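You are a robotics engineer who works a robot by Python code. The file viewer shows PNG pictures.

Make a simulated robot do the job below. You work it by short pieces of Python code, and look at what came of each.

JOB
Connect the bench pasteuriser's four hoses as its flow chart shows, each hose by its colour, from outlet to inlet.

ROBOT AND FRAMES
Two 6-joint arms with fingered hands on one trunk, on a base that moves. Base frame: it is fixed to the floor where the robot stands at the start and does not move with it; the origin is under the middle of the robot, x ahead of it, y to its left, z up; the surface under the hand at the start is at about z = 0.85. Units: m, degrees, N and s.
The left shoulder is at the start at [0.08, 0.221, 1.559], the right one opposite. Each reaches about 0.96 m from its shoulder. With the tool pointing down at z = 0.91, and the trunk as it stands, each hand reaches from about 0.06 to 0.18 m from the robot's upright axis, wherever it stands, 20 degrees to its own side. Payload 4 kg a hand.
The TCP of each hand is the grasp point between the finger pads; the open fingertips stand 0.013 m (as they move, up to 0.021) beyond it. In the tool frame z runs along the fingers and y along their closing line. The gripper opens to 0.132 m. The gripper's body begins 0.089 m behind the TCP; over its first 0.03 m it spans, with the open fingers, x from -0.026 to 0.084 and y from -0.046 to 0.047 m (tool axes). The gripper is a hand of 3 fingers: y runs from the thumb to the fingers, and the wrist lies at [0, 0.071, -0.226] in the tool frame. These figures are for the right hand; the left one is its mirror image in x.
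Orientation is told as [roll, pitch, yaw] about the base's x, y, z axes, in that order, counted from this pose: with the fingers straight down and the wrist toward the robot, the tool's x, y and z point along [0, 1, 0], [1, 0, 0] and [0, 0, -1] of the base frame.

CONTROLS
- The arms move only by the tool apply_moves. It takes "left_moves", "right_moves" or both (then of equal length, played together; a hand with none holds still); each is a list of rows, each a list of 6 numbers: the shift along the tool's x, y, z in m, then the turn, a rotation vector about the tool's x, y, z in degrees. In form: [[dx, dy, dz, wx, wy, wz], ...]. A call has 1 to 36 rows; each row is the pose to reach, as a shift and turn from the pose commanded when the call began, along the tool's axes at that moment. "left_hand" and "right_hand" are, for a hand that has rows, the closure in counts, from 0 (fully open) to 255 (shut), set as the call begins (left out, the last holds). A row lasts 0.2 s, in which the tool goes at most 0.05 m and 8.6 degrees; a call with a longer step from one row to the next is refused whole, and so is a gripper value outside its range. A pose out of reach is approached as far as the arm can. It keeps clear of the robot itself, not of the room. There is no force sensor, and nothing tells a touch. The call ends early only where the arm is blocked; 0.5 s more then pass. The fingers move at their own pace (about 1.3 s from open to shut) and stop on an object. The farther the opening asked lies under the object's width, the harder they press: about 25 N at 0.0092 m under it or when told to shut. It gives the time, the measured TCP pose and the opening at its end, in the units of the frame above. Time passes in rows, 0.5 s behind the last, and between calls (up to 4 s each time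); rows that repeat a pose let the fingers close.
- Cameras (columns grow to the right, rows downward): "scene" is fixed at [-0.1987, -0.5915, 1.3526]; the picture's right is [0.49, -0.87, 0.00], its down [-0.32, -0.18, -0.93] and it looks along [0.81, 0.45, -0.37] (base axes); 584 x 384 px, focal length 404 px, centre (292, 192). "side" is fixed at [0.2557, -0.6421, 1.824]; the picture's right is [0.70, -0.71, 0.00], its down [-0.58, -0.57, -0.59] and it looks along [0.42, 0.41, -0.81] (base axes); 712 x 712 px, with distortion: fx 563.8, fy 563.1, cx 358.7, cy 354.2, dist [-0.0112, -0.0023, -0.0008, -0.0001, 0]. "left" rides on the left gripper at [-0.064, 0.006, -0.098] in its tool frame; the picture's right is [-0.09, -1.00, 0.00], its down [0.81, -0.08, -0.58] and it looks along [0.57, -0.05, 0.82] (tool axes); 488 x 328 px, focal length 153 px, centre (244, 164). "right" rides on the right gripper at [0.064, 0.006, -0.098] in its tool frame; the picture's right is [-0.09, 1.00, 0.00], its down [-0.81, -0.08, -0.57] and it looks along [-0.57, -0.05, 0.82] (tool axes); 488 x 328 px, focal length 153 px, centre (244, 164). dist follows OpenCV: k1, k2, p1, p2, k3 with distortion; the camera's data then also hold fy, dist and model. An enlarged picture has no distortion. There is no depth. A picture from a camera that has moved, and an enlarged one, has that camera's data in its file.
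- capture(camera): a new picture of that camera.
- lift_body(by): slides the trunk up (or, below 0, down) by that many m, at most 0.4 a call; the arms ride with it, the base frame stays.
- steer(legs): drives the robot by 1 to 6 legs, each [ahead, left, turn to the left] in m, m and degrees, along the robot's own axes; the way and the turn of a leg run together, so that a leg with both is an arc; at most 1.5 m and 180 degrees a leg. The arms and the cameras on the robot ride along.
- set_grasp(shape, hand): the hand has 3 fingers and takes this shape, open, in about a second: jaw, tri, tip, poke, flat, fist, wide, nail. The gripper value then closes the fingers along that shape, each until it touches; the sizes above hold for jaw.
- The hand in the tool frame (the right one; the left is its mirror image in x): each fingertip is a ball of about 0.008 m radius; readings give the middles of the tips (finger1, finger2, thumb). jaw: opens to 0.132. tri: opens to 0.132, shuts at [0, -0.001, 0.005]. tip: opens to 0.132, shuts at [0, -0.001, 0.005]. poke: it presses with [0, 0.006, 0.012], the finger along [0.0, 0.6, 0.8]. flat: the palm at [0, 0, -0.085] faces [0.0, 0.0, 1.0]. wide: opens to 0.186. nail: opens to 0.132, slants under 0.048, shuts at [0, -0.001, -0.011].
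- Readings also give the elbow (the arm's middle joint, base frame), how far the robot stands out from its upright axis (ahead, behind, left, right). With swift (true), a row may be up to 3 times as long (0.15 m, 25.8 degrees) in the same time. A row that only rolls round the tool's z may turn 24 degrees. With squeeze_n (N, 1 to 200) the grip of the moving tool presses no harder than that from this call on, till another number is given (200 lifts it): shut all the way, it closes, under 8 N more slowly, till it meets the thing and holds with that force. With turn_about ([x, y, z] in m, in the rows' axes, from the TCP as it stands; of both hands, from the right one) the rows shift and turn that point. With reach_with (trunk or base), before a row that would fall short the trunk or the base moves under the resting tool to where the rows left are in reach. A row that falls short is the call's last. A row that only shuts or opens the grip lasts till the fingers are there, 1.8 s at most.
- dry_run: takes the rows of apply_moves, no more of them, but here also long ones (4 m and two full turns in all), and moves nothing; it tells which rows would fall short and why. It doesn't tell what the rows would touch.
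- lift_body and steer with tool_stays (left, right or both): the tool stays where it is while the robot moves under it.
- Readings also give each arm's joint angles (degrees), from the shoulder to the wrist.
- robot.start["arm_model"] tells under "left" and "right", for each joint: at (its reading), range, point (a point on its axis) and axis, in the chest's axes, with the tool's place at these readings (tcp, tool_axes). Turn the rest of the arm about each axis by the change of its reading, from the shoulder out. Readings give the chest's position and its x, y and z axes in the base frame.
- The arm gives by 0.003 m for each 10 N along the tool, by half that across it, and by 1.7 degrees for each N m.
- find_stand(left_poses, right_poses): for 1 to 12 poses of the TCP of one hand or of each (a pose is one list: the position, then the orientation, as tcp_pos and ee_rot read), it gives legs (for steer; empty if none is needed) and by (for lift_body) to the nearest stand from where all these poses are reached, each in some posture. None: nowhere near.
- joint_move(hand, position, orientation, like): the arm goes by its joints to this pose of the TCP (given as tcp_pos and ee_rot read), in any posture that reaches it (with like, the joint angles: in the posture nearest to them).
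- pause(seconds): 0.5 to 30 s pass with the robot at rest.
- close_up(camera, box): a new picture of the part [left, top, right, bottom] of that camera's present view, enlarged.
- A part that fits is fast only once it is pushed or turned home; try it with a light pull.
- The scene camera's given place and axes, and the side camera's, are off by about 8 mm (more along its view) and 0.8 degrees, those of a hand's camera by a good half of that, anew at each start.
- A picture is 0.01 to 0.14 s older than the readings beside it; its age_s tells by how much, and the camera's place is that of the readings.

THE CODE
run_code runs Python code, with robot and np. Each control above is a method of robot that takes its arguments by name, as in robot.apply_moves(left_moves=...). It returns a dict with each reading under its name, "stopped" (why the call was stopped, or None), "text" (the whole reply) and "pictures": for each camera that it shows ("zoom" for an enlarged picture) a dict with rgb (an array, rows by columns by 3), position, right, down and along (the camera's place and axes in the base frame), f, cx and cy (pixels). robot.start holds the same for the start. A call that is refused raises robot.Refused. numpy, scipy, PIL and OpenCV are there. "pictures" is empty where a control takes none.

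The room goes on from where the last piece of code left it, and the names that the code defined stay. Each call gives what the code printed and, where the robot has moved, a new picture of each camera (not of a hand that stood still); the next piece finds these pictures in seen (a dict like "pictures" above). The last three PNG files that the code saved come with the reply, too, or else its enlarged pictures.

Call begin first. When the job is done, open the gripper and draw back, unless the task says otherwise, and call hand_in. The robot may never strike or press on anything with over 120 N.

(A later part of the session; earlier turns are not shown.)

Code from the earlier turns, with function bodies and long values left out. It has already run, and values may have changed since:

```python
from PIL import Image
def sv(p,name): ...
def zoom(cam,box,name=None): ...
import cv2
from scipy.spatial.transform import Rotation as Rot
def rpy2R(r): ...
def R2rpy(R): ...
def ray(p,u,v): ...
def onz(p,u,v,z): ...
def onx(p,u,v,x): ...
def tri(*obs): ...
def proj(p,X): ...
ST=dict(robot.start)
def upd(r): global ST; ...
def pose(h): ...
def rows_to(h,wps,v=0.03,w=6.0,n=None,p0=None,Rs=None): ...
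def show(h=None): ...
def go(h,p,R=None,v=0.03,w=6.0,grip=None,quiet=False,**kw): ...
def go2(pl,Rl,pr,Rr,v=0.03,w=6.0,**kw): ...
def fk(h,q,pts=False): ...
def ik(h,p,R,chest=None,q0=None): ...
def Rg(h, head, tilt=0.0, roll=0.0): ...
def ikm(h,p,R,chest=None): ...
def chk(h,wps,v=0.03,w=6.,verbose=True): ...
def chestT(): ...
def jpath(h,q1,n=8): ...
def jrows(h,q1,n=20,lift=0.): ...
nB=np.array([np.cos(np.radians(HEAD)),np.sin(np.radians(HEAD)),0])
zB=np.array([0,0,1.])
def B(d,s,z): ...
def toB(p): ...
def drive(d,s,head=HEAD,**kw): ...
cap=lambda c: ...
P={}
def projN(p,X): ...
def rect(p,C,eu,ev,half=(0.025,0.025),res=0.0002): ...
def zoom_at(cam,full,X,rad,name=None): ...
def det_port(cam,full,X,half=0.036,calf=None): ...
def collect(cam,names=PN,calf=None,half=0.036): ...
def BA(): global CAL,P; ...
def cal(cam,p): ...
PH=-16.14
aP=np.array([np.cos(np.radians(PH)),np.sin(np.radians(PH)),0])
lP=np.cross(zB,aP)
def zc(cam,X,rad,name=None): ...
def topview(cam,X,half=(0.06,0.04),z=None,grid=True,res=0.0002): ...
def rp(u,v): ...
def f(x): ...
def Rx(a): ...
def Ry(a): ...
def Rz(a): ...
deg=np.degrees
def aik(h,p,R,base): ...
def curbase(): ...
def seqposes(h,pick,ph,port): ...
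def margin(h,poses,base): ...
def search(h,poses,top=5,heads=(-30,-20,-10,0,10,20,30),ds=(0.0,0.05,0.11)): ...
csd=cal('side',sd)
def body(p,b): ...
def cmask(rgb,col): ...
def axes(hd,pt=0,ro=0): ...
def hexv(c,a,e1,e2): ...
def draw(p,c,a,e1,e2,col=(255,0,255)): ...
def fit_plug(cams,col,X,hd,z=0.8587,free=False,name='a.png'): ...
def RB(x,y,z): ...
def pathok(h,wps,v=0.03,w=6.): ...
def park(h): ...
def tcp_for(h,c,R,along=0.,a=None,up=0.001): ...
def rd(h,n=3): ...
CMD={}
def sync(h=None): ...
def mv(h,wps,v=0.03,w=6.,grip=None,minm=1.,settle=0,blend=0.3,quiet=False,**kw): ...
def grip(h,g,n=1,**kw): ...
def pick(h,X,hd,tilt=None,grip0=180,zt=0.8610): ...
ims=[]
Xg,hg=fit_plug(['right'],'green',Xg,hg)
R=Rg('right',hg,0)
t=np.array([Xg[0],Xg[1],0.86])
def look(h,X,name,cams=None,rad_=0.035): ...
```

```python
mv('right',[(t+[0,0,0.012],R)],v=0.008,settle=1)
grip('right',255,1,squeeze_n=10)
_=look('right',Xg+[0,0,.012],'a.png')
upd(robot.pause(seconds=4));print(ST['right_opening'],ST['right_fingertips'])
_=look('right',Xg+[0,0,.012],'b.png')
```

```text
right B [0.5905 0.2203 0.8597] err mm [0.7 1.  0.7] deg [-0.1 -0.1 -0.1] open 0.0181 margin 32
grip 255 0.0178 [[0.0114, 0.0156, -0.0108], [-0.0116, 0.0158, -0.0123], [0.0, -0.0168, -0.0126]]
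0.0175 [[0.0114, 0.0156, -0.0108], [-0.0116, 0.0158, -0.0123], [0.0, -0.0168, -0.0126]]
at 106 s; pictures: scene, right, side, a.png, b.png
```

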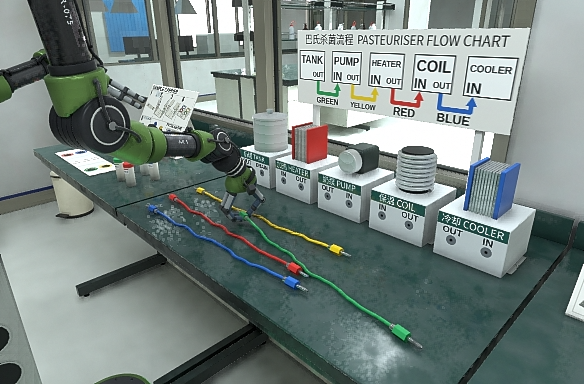

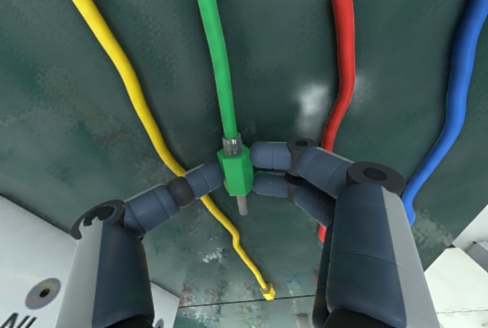

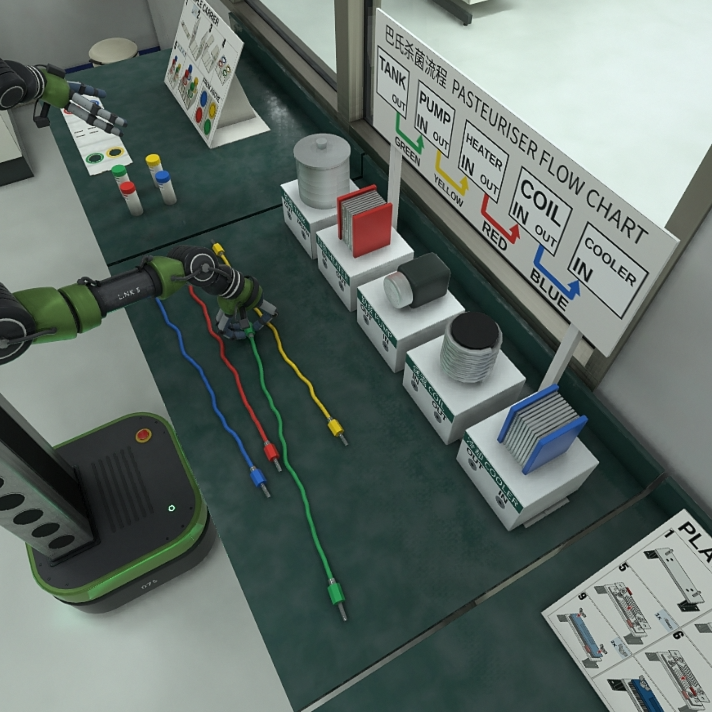

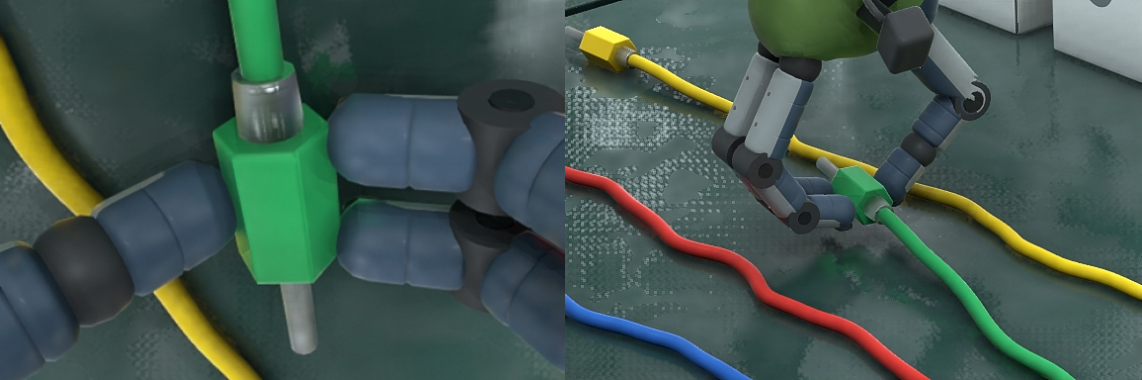

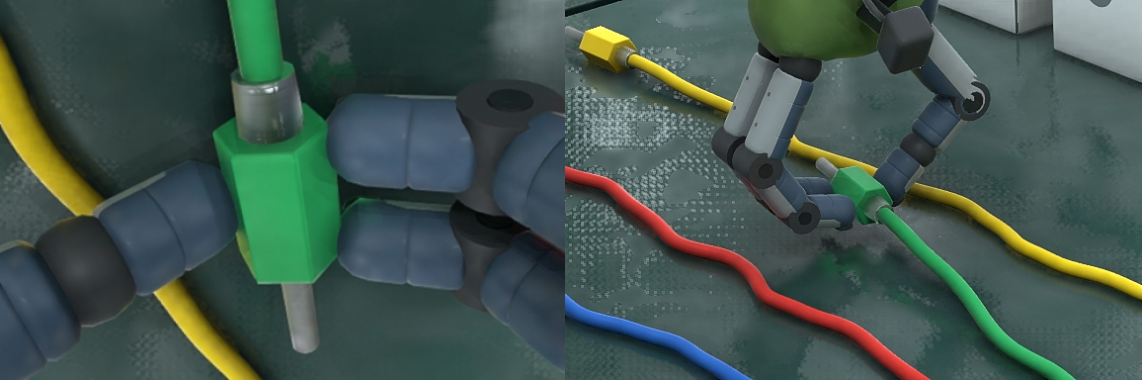

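```python
mv('right',[(t+[0,0,0.04],R),(B(0.60,0.225,0.92),Rg('right',35,0))],v=0.015,w=5)
drive(0.09,0.61);sync()
print(toB(pose('right')[0]),ST['right_opening'])
r=upd(robot.lift_body(by=-0.12,tool_stays='right'));sync();print(r['text'])
_=look('right',pose('right')[0]+[0,0,.012],'a.png',['right','side'])
```

```text
right B [0.5998 0.225  0.9197] err mm [-0.2  0.  -0.3] deg [0.3 0.2 0.1] open 0.0172 margin 30
base [0.0893 0.6031 0.    ] -15.5
[0.5916 0.4787 0.9208] 0.0171
t: 111.9
left_tcp_pos: [0.749, 0.7733, 1.1227]
left_ee_rot: [50.4, 0.1, -105.6]
left_opening: 0.1321
left_shape: jaw
left_fingertips: [[-0.0122, 0.074, 0.0046], [0.0121, 0.0735, 0.0047], [0.0005, -0.0749, 0.0044]]
left_joint angles: [16.7, -32.5, 0.0, 136.7, -34.4, -52.5, -79.3]
left_elbow: [0.2219, 0.7425, 1.2161]
left hand out of reach, approached as far as the arm can: row 1 (row 1: the arm would meet the robot's body; short by 0.091 m and 0.0 degrees)
right_tcp_pos: [0.7003, 0.2957, 0.9209]
right_ee_rot: [-0.1, -0.3, 125.1]
right_opening: 0.0164
right_shape: nail
right_fingertips: [[0.0116, 0.014, -0.0114], [-0.0127, 0.0148, -0.011], [0.0003, -0.016, -0.0128]]
right_joint angles: [-20.1, 1.7, 0.0, 88.7, -35.4, -71.2, -114.8]
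right_elbow: [0.3183, 0.3226, 1.1834]
trunk travel left (down, up): [-0.806, 0.034]
robot x, y, heading: [0.252, 0.5549, -15.5]
stands out: [0.567, 0.29, 0.429, 0.312]
chest position: [0.2536, 0.5573, 1.556]
chest axes: [[0.9625, -0.2713, -0.0011], [0.2713, 0.9625, -0.0003], [0.0011, 0.0, 1.0]]
at 112 s; pictures: scene, right, left, side, a.png
```

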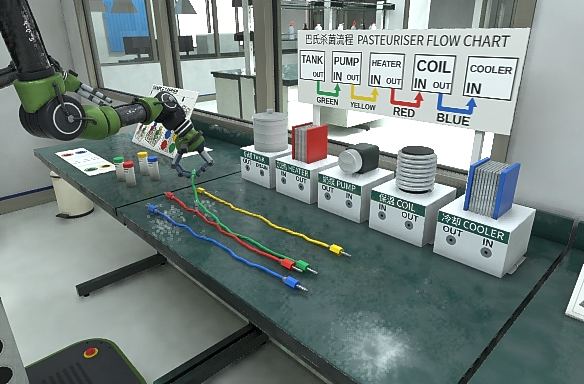

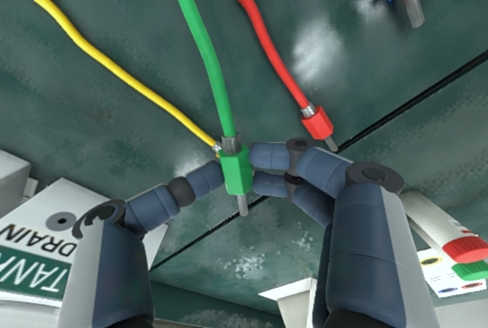

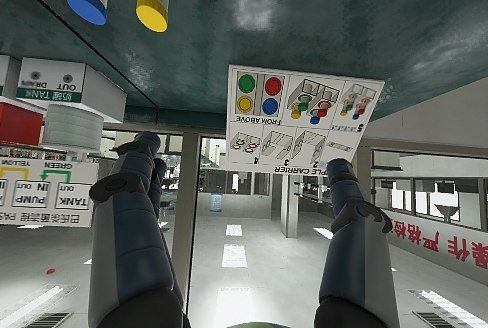

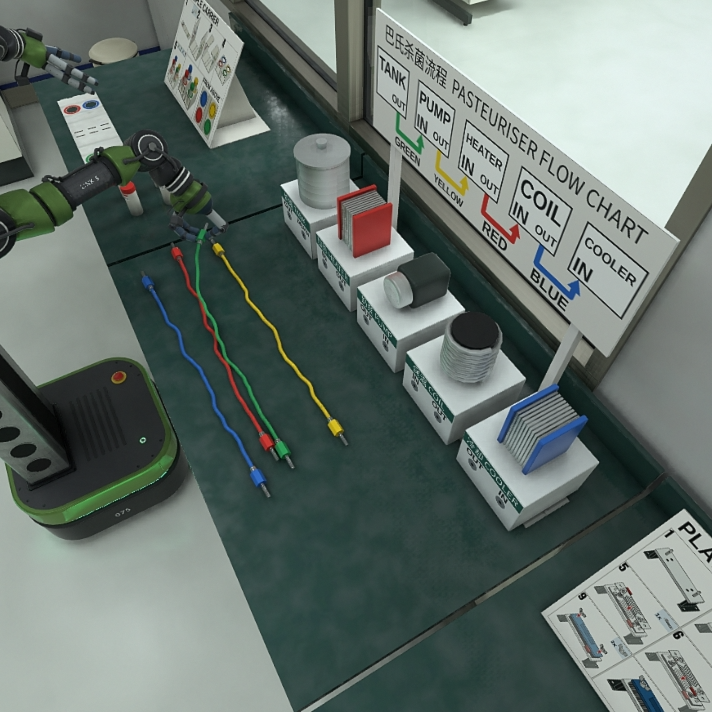

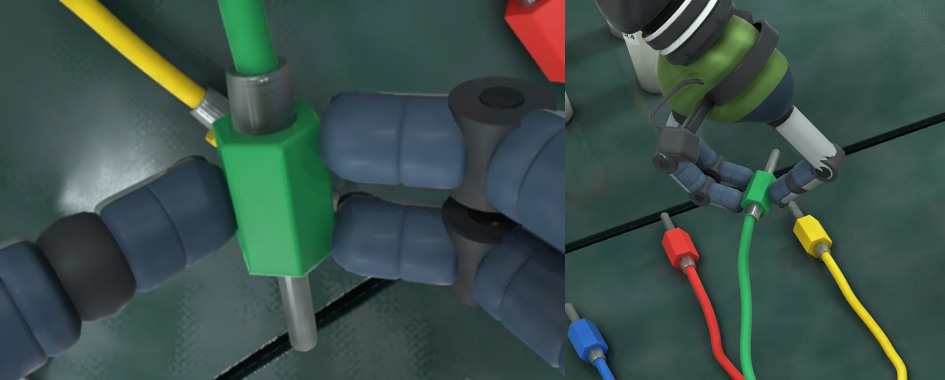

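```python
print('sign',toB(onz(csd,210,148,0.85)),toB(onz(csd,165,85,0.85)))
p,Rl=pose('left');mv('left',[(p+nB*0.06-zB*0.01,Rl)])
r=upd(robot.lift_body(by=-0.09,tool_stays='right'));sync();print(ST['chest position'],toB(pose('left')[0]))
PO=P['tank_out']
mv('right',[(PO-aP*0.12+[0,0,0.005],Rg('right',PH,0)),(PO-aP*0.065-[0,0,0.012],Rg('right',PH,0))],v=0.015,w=5,settle=2)
print(ST['right_fingertips'])
_=look('right',PO-aP*0.04,'a.png',['right','side','scene'],0.05)
```

```text
sign [0.7601 0.9166 0.85  ] [0.7554 1.3194 0.85  ]
left B [0.5669 0.9472 1.1126] err mm [ 0.  -2.6 -0.1] deg [0.2 0.  0. ] open 0.1321 margin 13
[0.2536, 0.5564, 1.467] [0.5667 0.9476 1.0239]
right B [0.7478 0.4776 0.8871] err mm [-0.2 -1.6 -1.6] deg [0.  0.2 0.1] open 0.0156 margin 12
[[0.0122, 0.0142, -0.0123], [-0.0125, 0.0157, -0.0106], [0.0003, -0.016, -0.0128]]
at 119 s; pictures: scene, right, left, side, a.png
```

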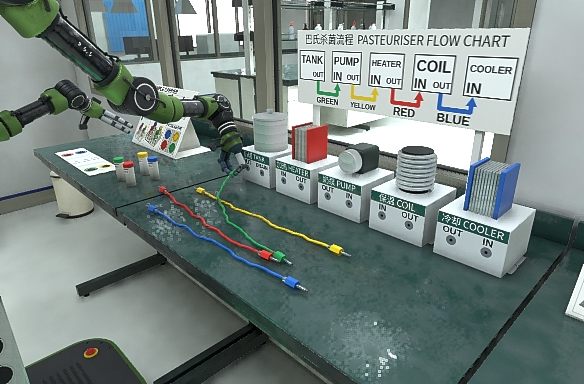

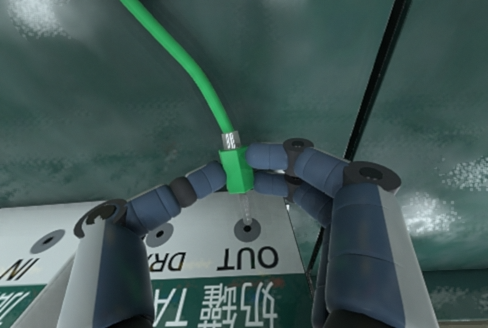

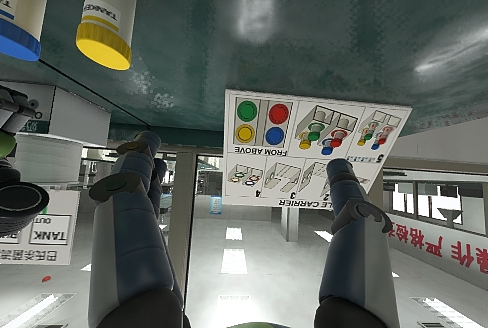

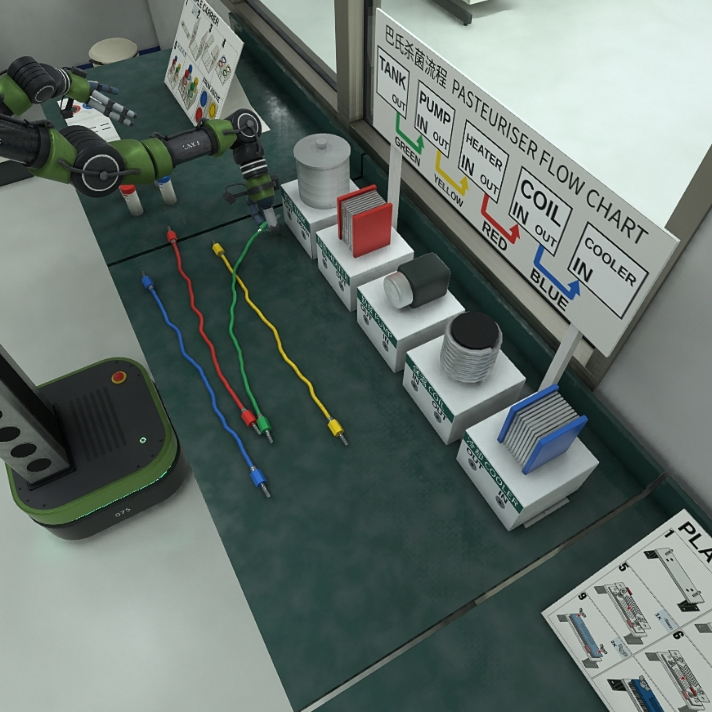

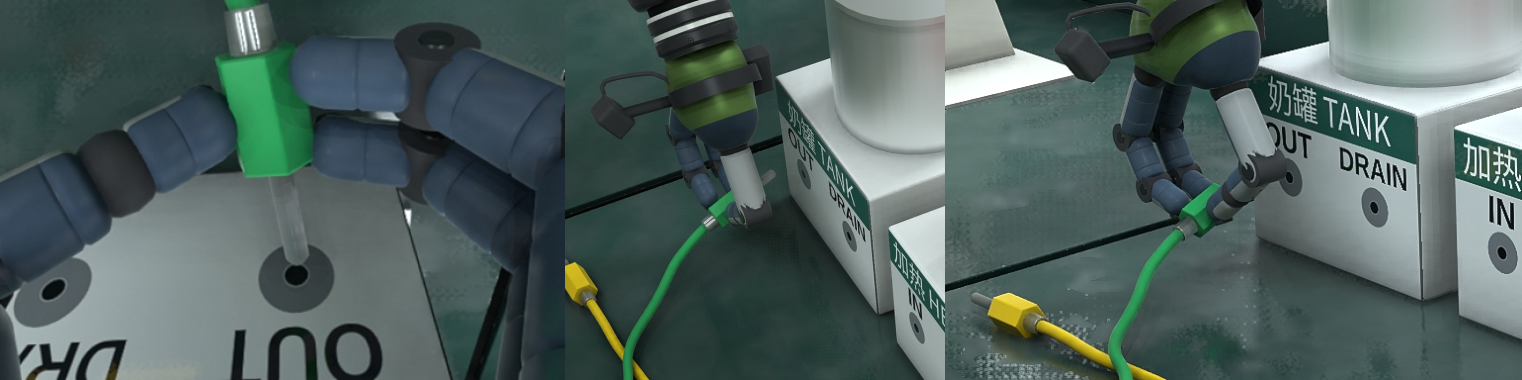

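```python
def views(X,cams,name='a.png',half=0.04,size=500):
    # square virtual views centred on X, 'half' metres half-width at X; returns pinhole dicts
    out=[]
    for c in cams:
        p=zc(c,X,half*1.05);al=X-p['position'];dist=np.linalg.norm(al);al=al/dist
        rt=(-lP if c in('left','right') and abs(al@lP)<0.5 else np.cross(al,zB));rt=rt-al*(rt@al);rt/=np.linalg.norm(rt);dn=np.cross(al,rt)
        f=size/2/half*dist;g=(np.arange(size)+.5-size/2)/f
        G=p['position']+al+g[None,:,None]*rt+g[:,None,None]*dn
        m=(projN(p,G)-0.5).astype(np.float32)
        out.append(dict(rgb=cv2.remap(p['rgb'],m[...,0],m[...,1],cv2.INTER_CUBIC),position=p['position'],right=rt,down=dn,along=al,f=f,cx=size/2,cy=size/2,cam=c))
    if name: Image.fromarray(np.hstack([o['rgb'] for o in out])).save(name)
    return out
V=views(PO-aP*0.045,['right','side','scene'],half=0.055,size=600)
```

```text
at 119 s; pictures: a.png
```

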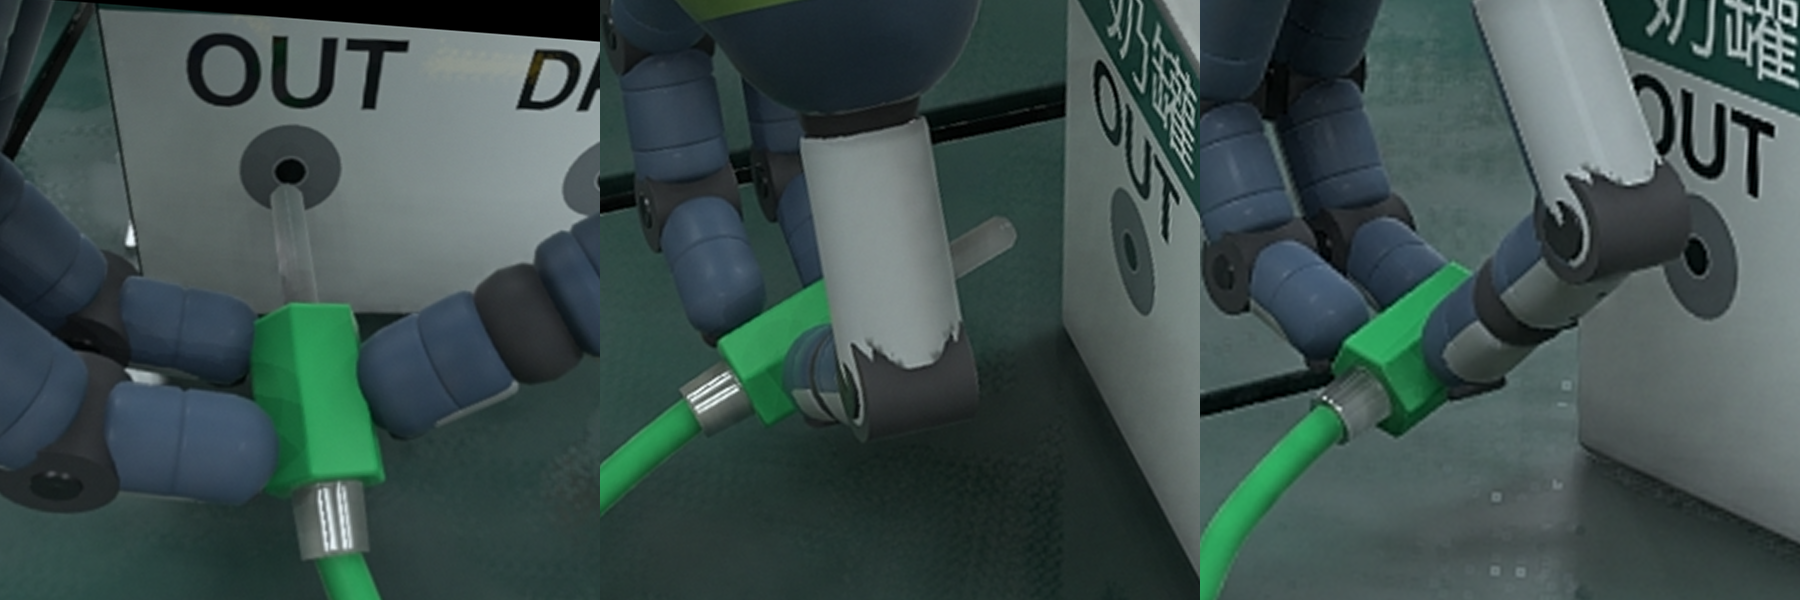

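```python
def triv(V,pts,port=None,PO=None):
    obs=[]
    for i,uv in enumerate(pts):
        if uv is None: continue
        off=(np.array(port[i])-projN(V[i],PO)) if port and port[i] is not None else np.zeros(2)
        obs.append((V[i],uv[0]-off[0],uv[1]-off[1]))
    return tri(*obs)
def rel(X,PO): d=X-PO;return np.array([d@aP,d@lP,d[2]])*1000
port=[(290,171),(531,251),(496,257)]
print([np.array(port[i])-projN(V[i],PO) for i in range(3)])
T,e=triv(V,[(287,192),(408,229),None],port,PO);print('tip',rel(T,PO),e*1000)
F,e=triv(V,[(337,553),(95,410),(130,423)],port,PO);print('ferrule',rel(F,PO),e*1000)
a=rel(T,PO)-rel(F,PO);print(np.linalg.norm(a),'yaw',deg(np.arctan2(a[1],a[0])),'pitch',deg(np.arcsin(a[2]/np.linalg.norm(a))))
p,Rt=pose('right');print(Rt.T@(T-p),Rt.T@(F-p))
```

```text
[array([0.7279, 2.8894]), array([-0.3019,  0.454 ]), array([0.4428, 1.4835])]
tip [-23.4235   2.0563   9.707 ] [0.0599 0.0599]
ferrule [-85.5515  -3.614  -13.5548] [0.3448 0.7599 0.6874]
66.58196933529494 yaw 5.214878265576189 pitch 20.44884757342631
[-0.0417  0.0035 -0.0234] [ 0.0204 -0.002   0.0001]
at 119 s; pictures: none, as the robot has not moved
```

```python
R8=Rg('right',PH,8)
q=PO-aP*0.085;q[2]=0.875
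mv('right',[(q,R8)],v=0.012)
q[2]=0.8495
mv('right',[(q,R8)],v=0.005,settle=2,blend=0,squeeze_n=5)
print(ST['right_fingertips'])
V=views(q+aP*0.012+zB*0.012,['right','side','scene'],half=0.05,size=500)
```

```text
right B [0.7278 0.4785 0.8739] err mm [-0.2 -0.7 -1.1] deg [-0. -0.  0.] open 0.0155 margin 22
right B [0.7286 0.4787 0.8491] err mm [ 0.6 -0.6 -0.4] deg [0.  0.1 0. ] open 0.0158 margin 23
[[0.0114, 0.0152, -0.0114], [-0.0122, 0.0152, -0.0114], [0.0, -0.0158, -0.0134]]
at 122 s; pictures: scene, right, side, a.png
```

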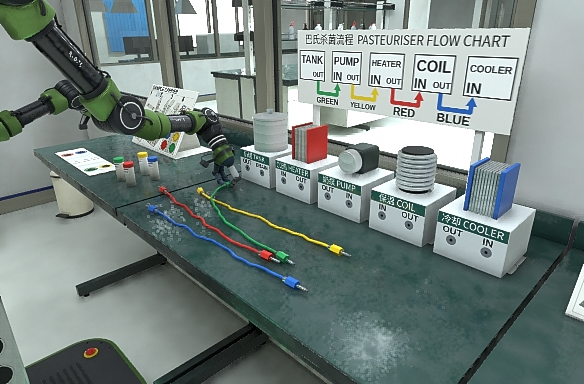

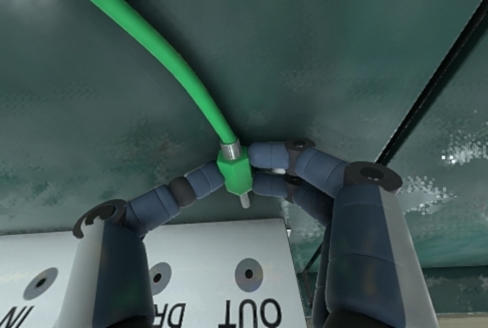

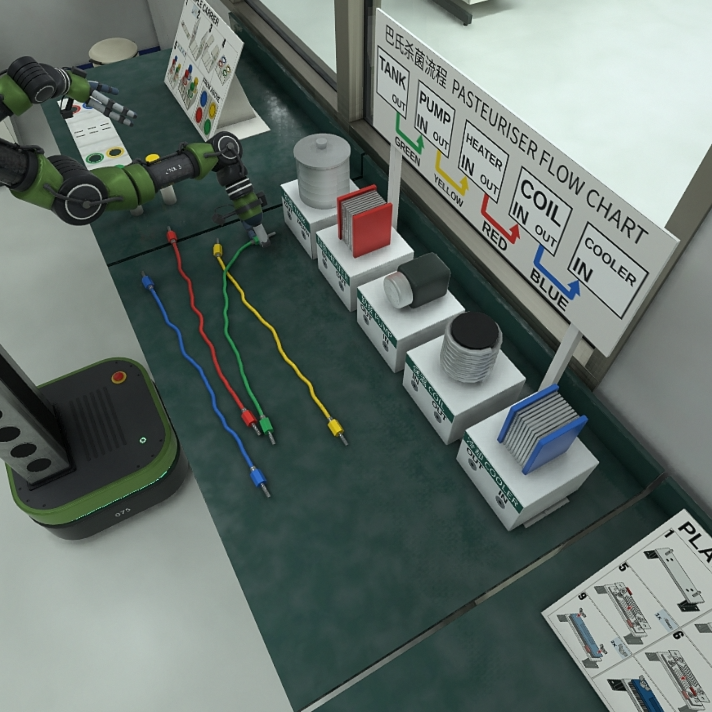

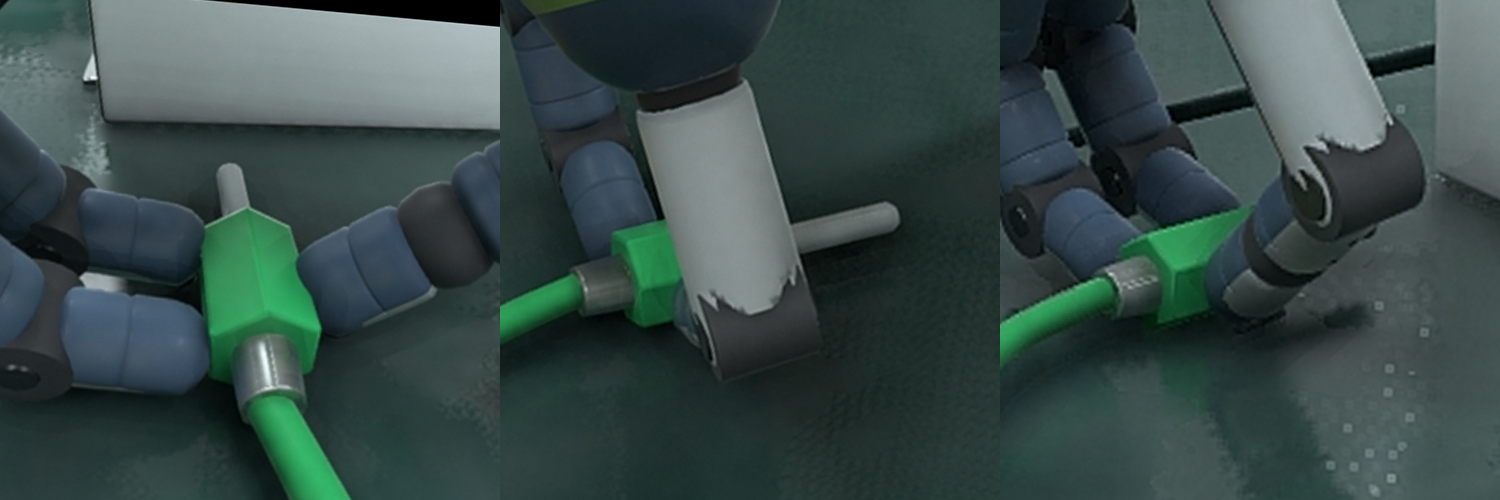

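```python
def plug_axis(V,tip,fer,PO,port=None,h='right'):
    T,e=triv(V,tip,port,PO);F,e2=triv(V,fer,port,PO);a=rel(T,PO)-rel(F,PO);L=np.linalg.norm(a)
    p,Rt=pose(h)
    print('tip',rel(T,PO).round(1),'res',(e*1000).round(1),(e2*1000).round(1),'len %.1f yaw %.1f pitch %.1f'%(L,deg(np.arctan2(a[1],a[0])),deg(np.arcsin(a[2]/L))),'tool',Rt.T@(T-p),Rt.T@(F-p))
    return T,(T-F)/np.linalg.norm(T-F)
T,a=plug_axis(V,[(229,171),(395,214),None],[(274,403),(79,289),(115,293)],PO)
grip('right',255,1,squeeze_n=15)
def align(h,T,a,PO,gap,dz=0,dl=0,rot=True):
    p,Rt=CMD[h];ax=np.cross(a,aP);dR=Rot.from_rotvec(ax/np.linalg.norm(ax)*np.arcsin(np.linalg.norm(ax))).as_matrix() if rot else np.eye(3)
    return PO-aP*gap+zB*dz+lP*dl+dR@(p-T),dR@Rt
pt,Rt=align('right',T,a,PO,0.008)
print(R2rpy(Rt))
mv('right',[(q+[0,0,0.02],R8),(pt,Rt)],v=0.015,settle=1)
print(ST['right_fingertips'])
V=views(PO-aP*0.038,['right','side'],half=0.05,size=700)
```

```text
tip [-41.7   2.7 -40. ] res [0.1 0.1] [0.2 1.2 1.3] len 66.2 yaw 3.4 pitch 0.2 tool [-0.0439  0.0033 -0.0056] [ 0.0217 -0.0006 -0.0145]
grip 255 0.0154 [[0.0124, 0.013, -0.0106], [-0.0122, 0.0152, -0.0114], [0.0004, -0.0152, -0.0139]]
[-7.8333  0.005  70.4574]
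right B [0.7629 0.4772 0.8918] err mm [ 1.4 -1.8  2.1] deg [ 0.1 -0.2  0. ] open 0.0154 margin 23
[[0.0124, 0.013, -0.0106], [-0.0122, 0.0152, -0.0114], [-0.0002, -0.0158, -0.0139]]
at 126 s; pictures: scene, right, side, a.png
```

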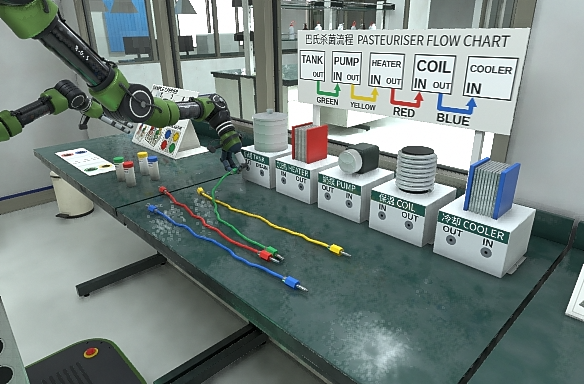

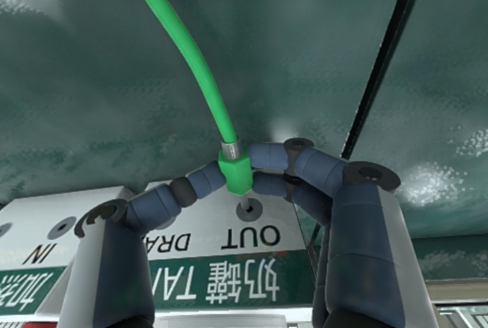

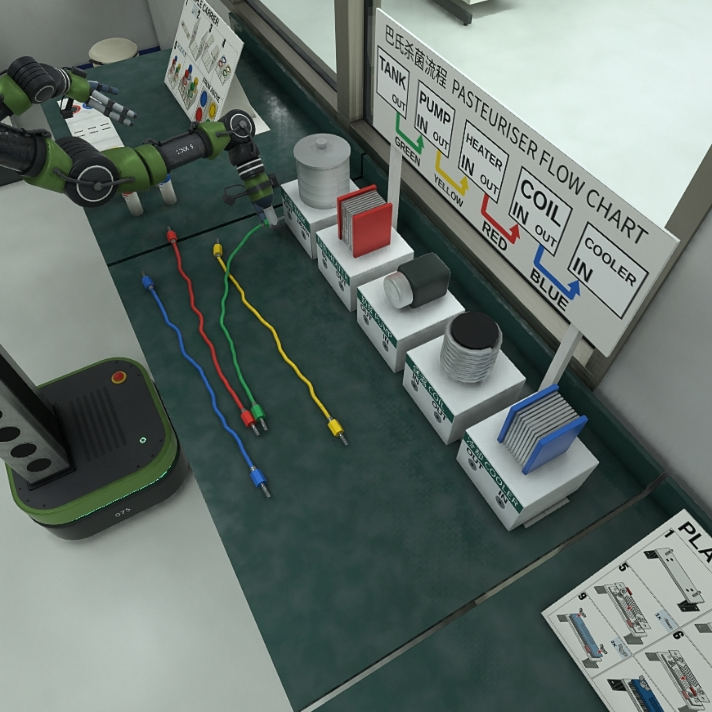

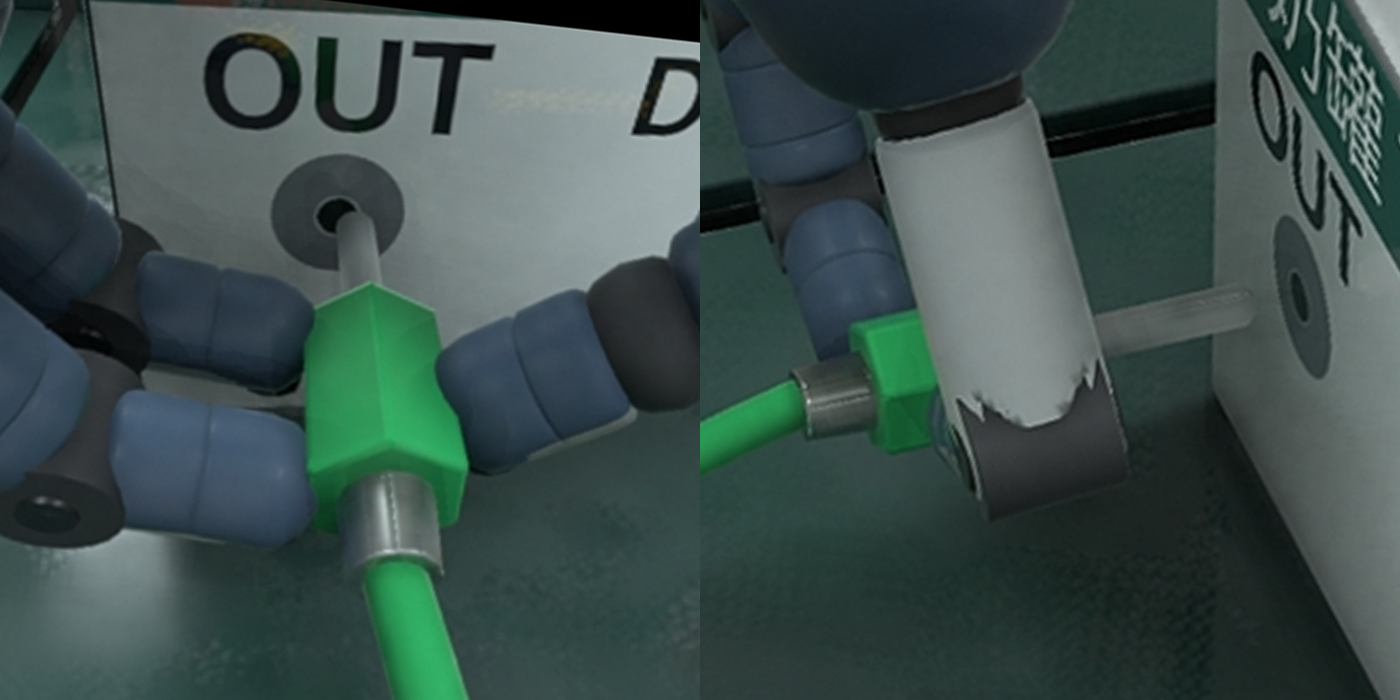

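```python
T,a=plug_axis(V,[(354,226),(550,304)],[(396,578),(101,404)],PO,[(337,215),(600,296)])
pt,Rt=align('right',T,a,PO,0.004)
mv('right',[(pt,Rt)],v=0.004,settle=1,blend=0)
V=views(PO-aP*0.008,['right','side'],half=0.022,size=600)
```

```text
tip [-8.4 -2.2  2.7] res [0.1 0.1] [0.1 0.1] len 67.3 yaw -1.0 pitch 1.5 tool [-0.0428  0.0022 -0.0057] [ 0.024  -0.0006 -0.0133]
right B [0.7665 0.4796 0.8881] err mm [ 0.5 -0.4 -0.6] deg [-0.2 -0.1 -0.1] open 0.0138 margin 22
at 132 s; pictures: scene, right, side, a.png
```

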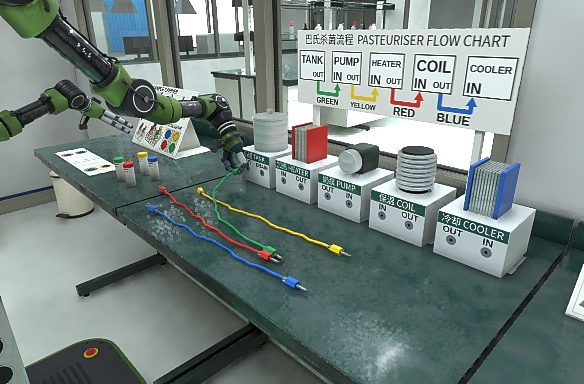

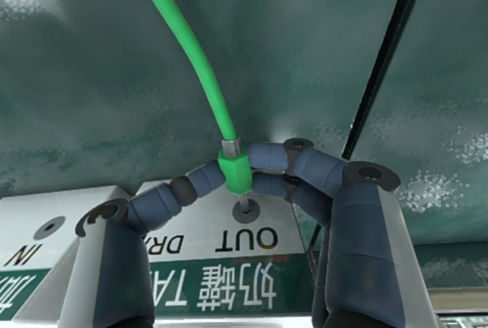

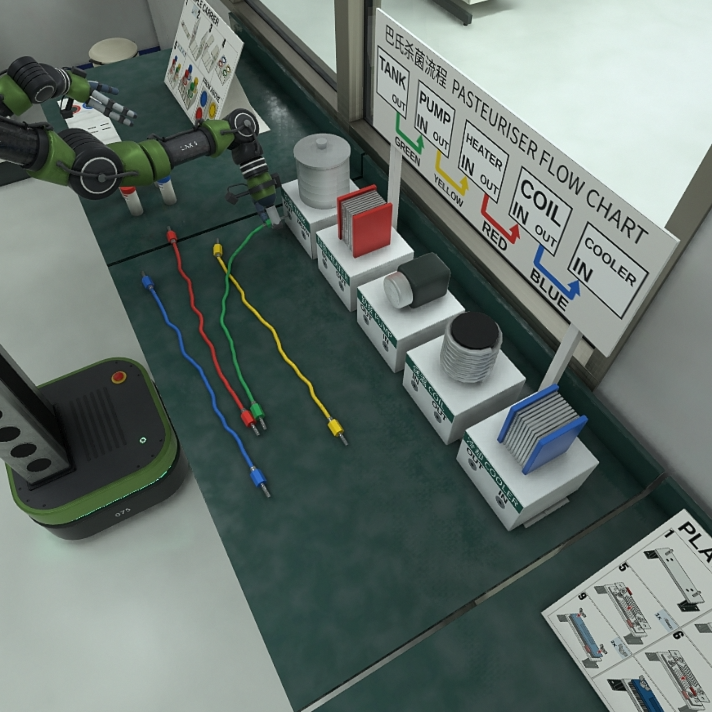

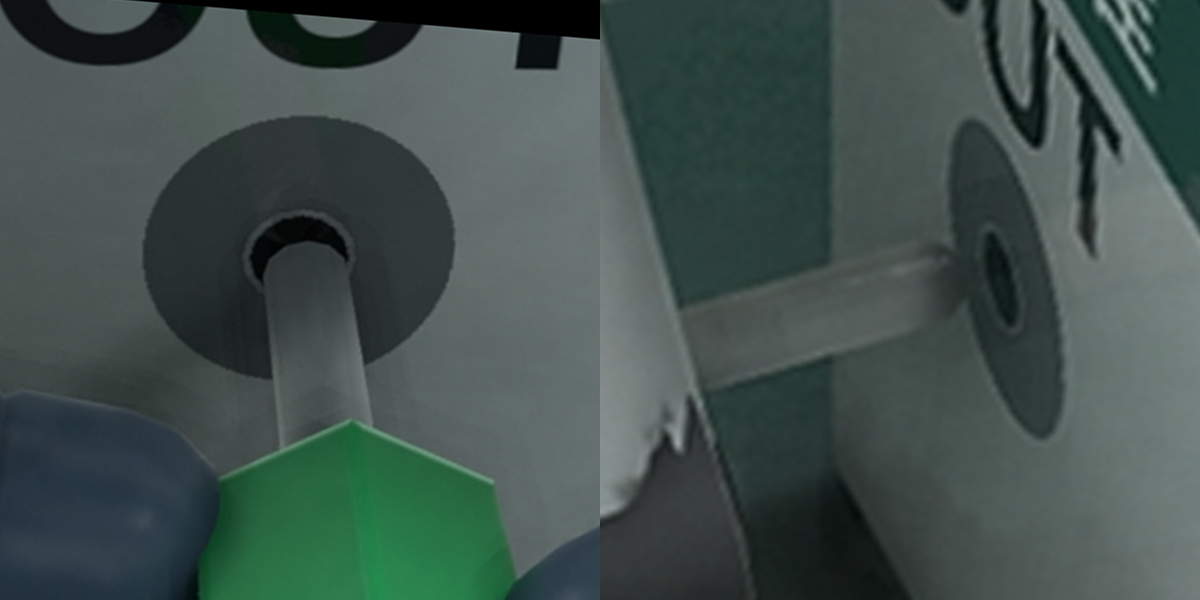

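```python
T,e=triv(V,[(307,279),(345,278)],[(300,256),(401,279)],PO);r_=rel(T,PO);print(r_,e*1000)
p,Rt=CMD['right'];p1=p-(lP*r_[1]+zB*r_[2])/1000
mv('right',[(p1,Rt),(p1+aP*0.001,Rt),(p1+aP*0.016,Rt)],v=0.003,settle=1,blend=0)
print(ST['right_fingertips'])
V=views(PO-aP*0.025,['right','side','scene'],half=0.04,size=500)
```

```text
[-4.473   0.0273  1.0037] [0.2893 0.2893]
right B [0.7793 0.4794 0.8867] err mm [-2.8 -0.5 -1. ] deg [-0.2  0.1 -0.1] open 0.015 margin 13
[[0.0119, 0.0139, -0.012], [-0.0113, 0.0156, -0.0105], [-0.0006, -0.0151, -0.0139]]
at 136 s; pictures: scene, right, side, a.png
```

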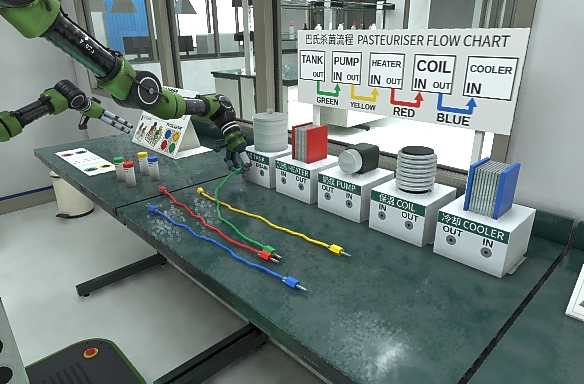

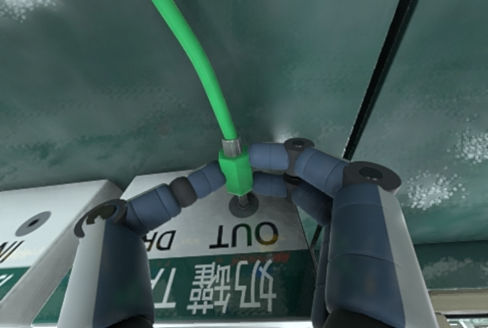

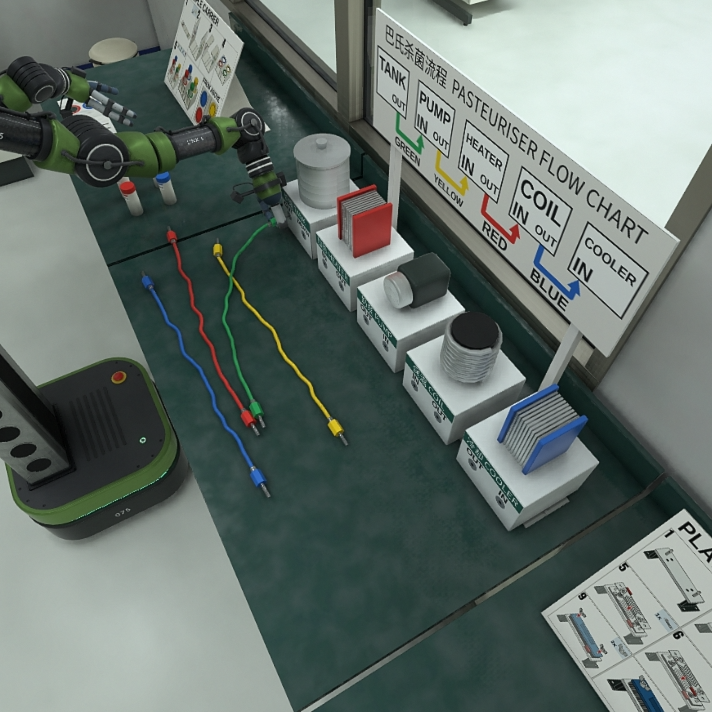

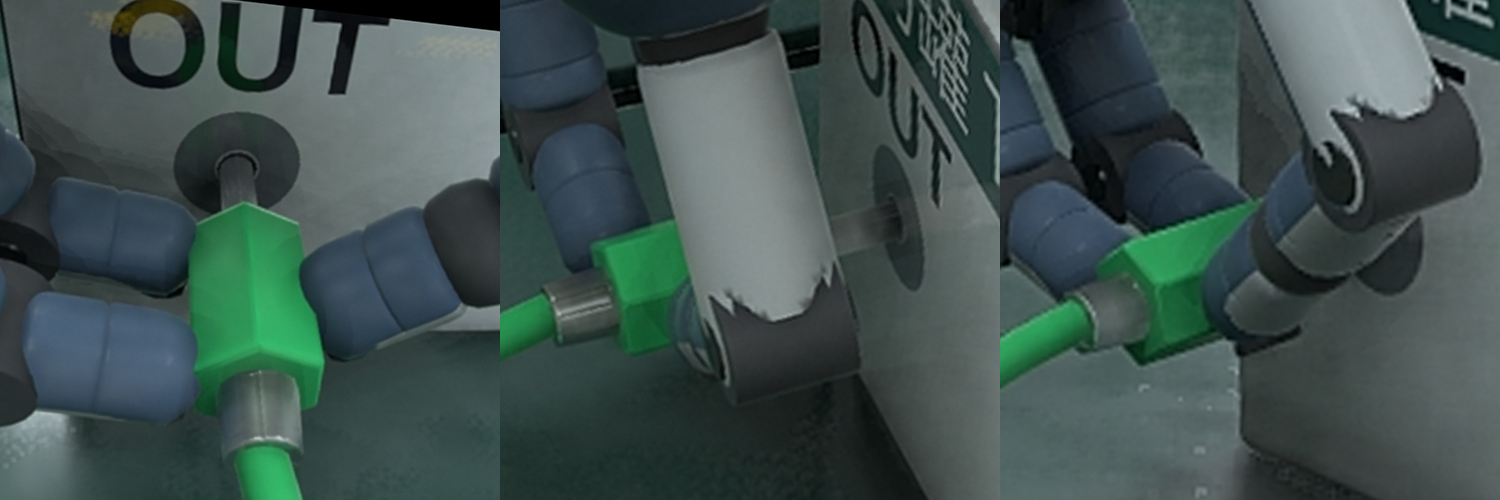

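```python
p,Rt=CMD['right']
for k in (0.005,0.010):
    mv('right',[(p+aP*k,Rt)],v=0.0025,settle=1,blend=0,minm=-3)
    print(ST['right_fingertips'])
V=views(PO-aP*0.025,['right','side','scene'],half=0.04,size=500)
```

```text
right B [0.7806 0.4812 0.8857] err mm [-6.4  1.4 -2. ] deg [-0.2  0.2 -0.1] open 0.0156 margin 7
[[0.0119, 0.0139, -0.012], [-0.0114, 0.0155, -0.0115], [-0.0009, -0.0144, -0.0142]]
Traceback (most recent call last):
  File "code38", line 4, in <module>
    mv('right',[(p+aP*k,Rt)],v=0.0025,settle=1,blend=0,minm=-3)
    ~~^^^^^^^^^^^^^^^^^^^^^^^^^^^^^^^^^^^^^^^^^^^^^^^^^^^^^^^^^
  File "code25", line 12, in mv
    m_=pathok(h,wps,v,w);assert m_>minm,('margin',m_)
                                ^^^^^^^
AssertionError: ('margin', -99)
at 137 s; pictures: scene, side
```

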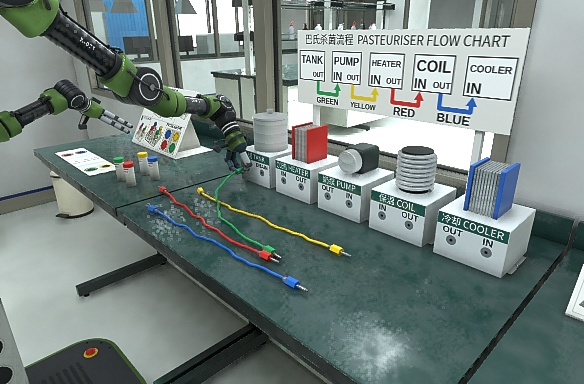

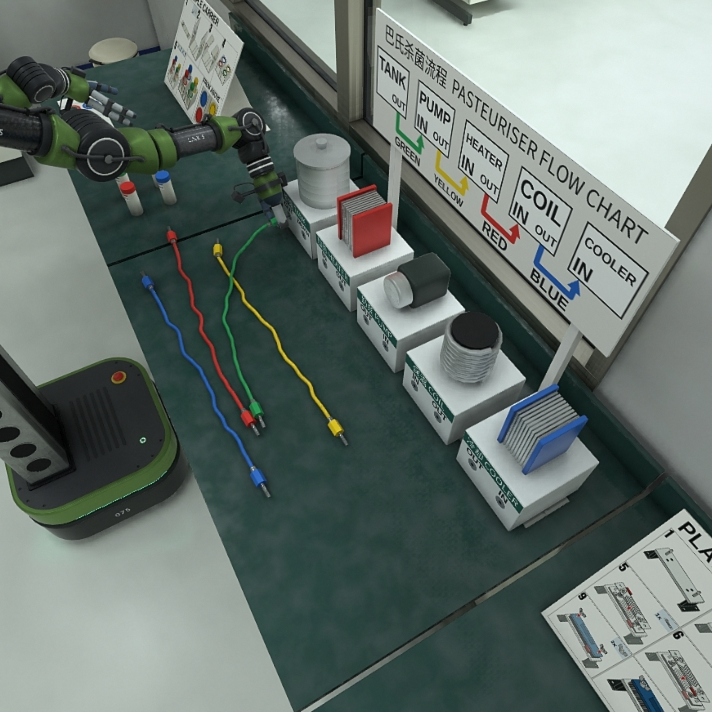

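```python
print(ST['right_joint angles'],ST['chest position'],ST['chest axes'],aik('right',*pose('right'),curbase()))
V=views(PO-aP*0.025,['right','side','scene'],half=0.04,size=500,name='b.png')
p,Rt=CMD['right']
mv('right',[(p-aP*0.006,Rt)],v=0.003,settle=1,blend=0,minm=-3)
print(ST['right_joint angles'],ST['right_fingertips'])
V=views(PO-aP*0.025,['right','side','scene'],half=0.04,size=500)
```

```text
[-15.6, 44.3, 0.0, 32.8, -39.8, -87.4, -63.7] [0.2511, 0.5577, 1.4648] [[0.9624, -0.2715, 0.0004], [0.2715, 0.9624, -0.0004], [-0.0003, 0.0005, 1.0]] (array([-15.5621,  47.0612,  27.091 , -39.9424, -85.2447, -61.9617]), np.float64(7.091037223604406))
right B [0.7811 0.4801 0.8858] err mm [ 0.1  0.2 -1.9] deg [-0.2  0.1  0. ] open 0.0155 margin 9
[-15.6, 42.6, 0.0, 36.5, -39.8, -88.7, -64.7] [[0.0119, 0.0139, -0.012], [-0.0114, 0.0155, -0.0115], [-0.0001, -0.0141, -0.0138]]
at 138 s; pictures: scene, side, b.png, a.png
```

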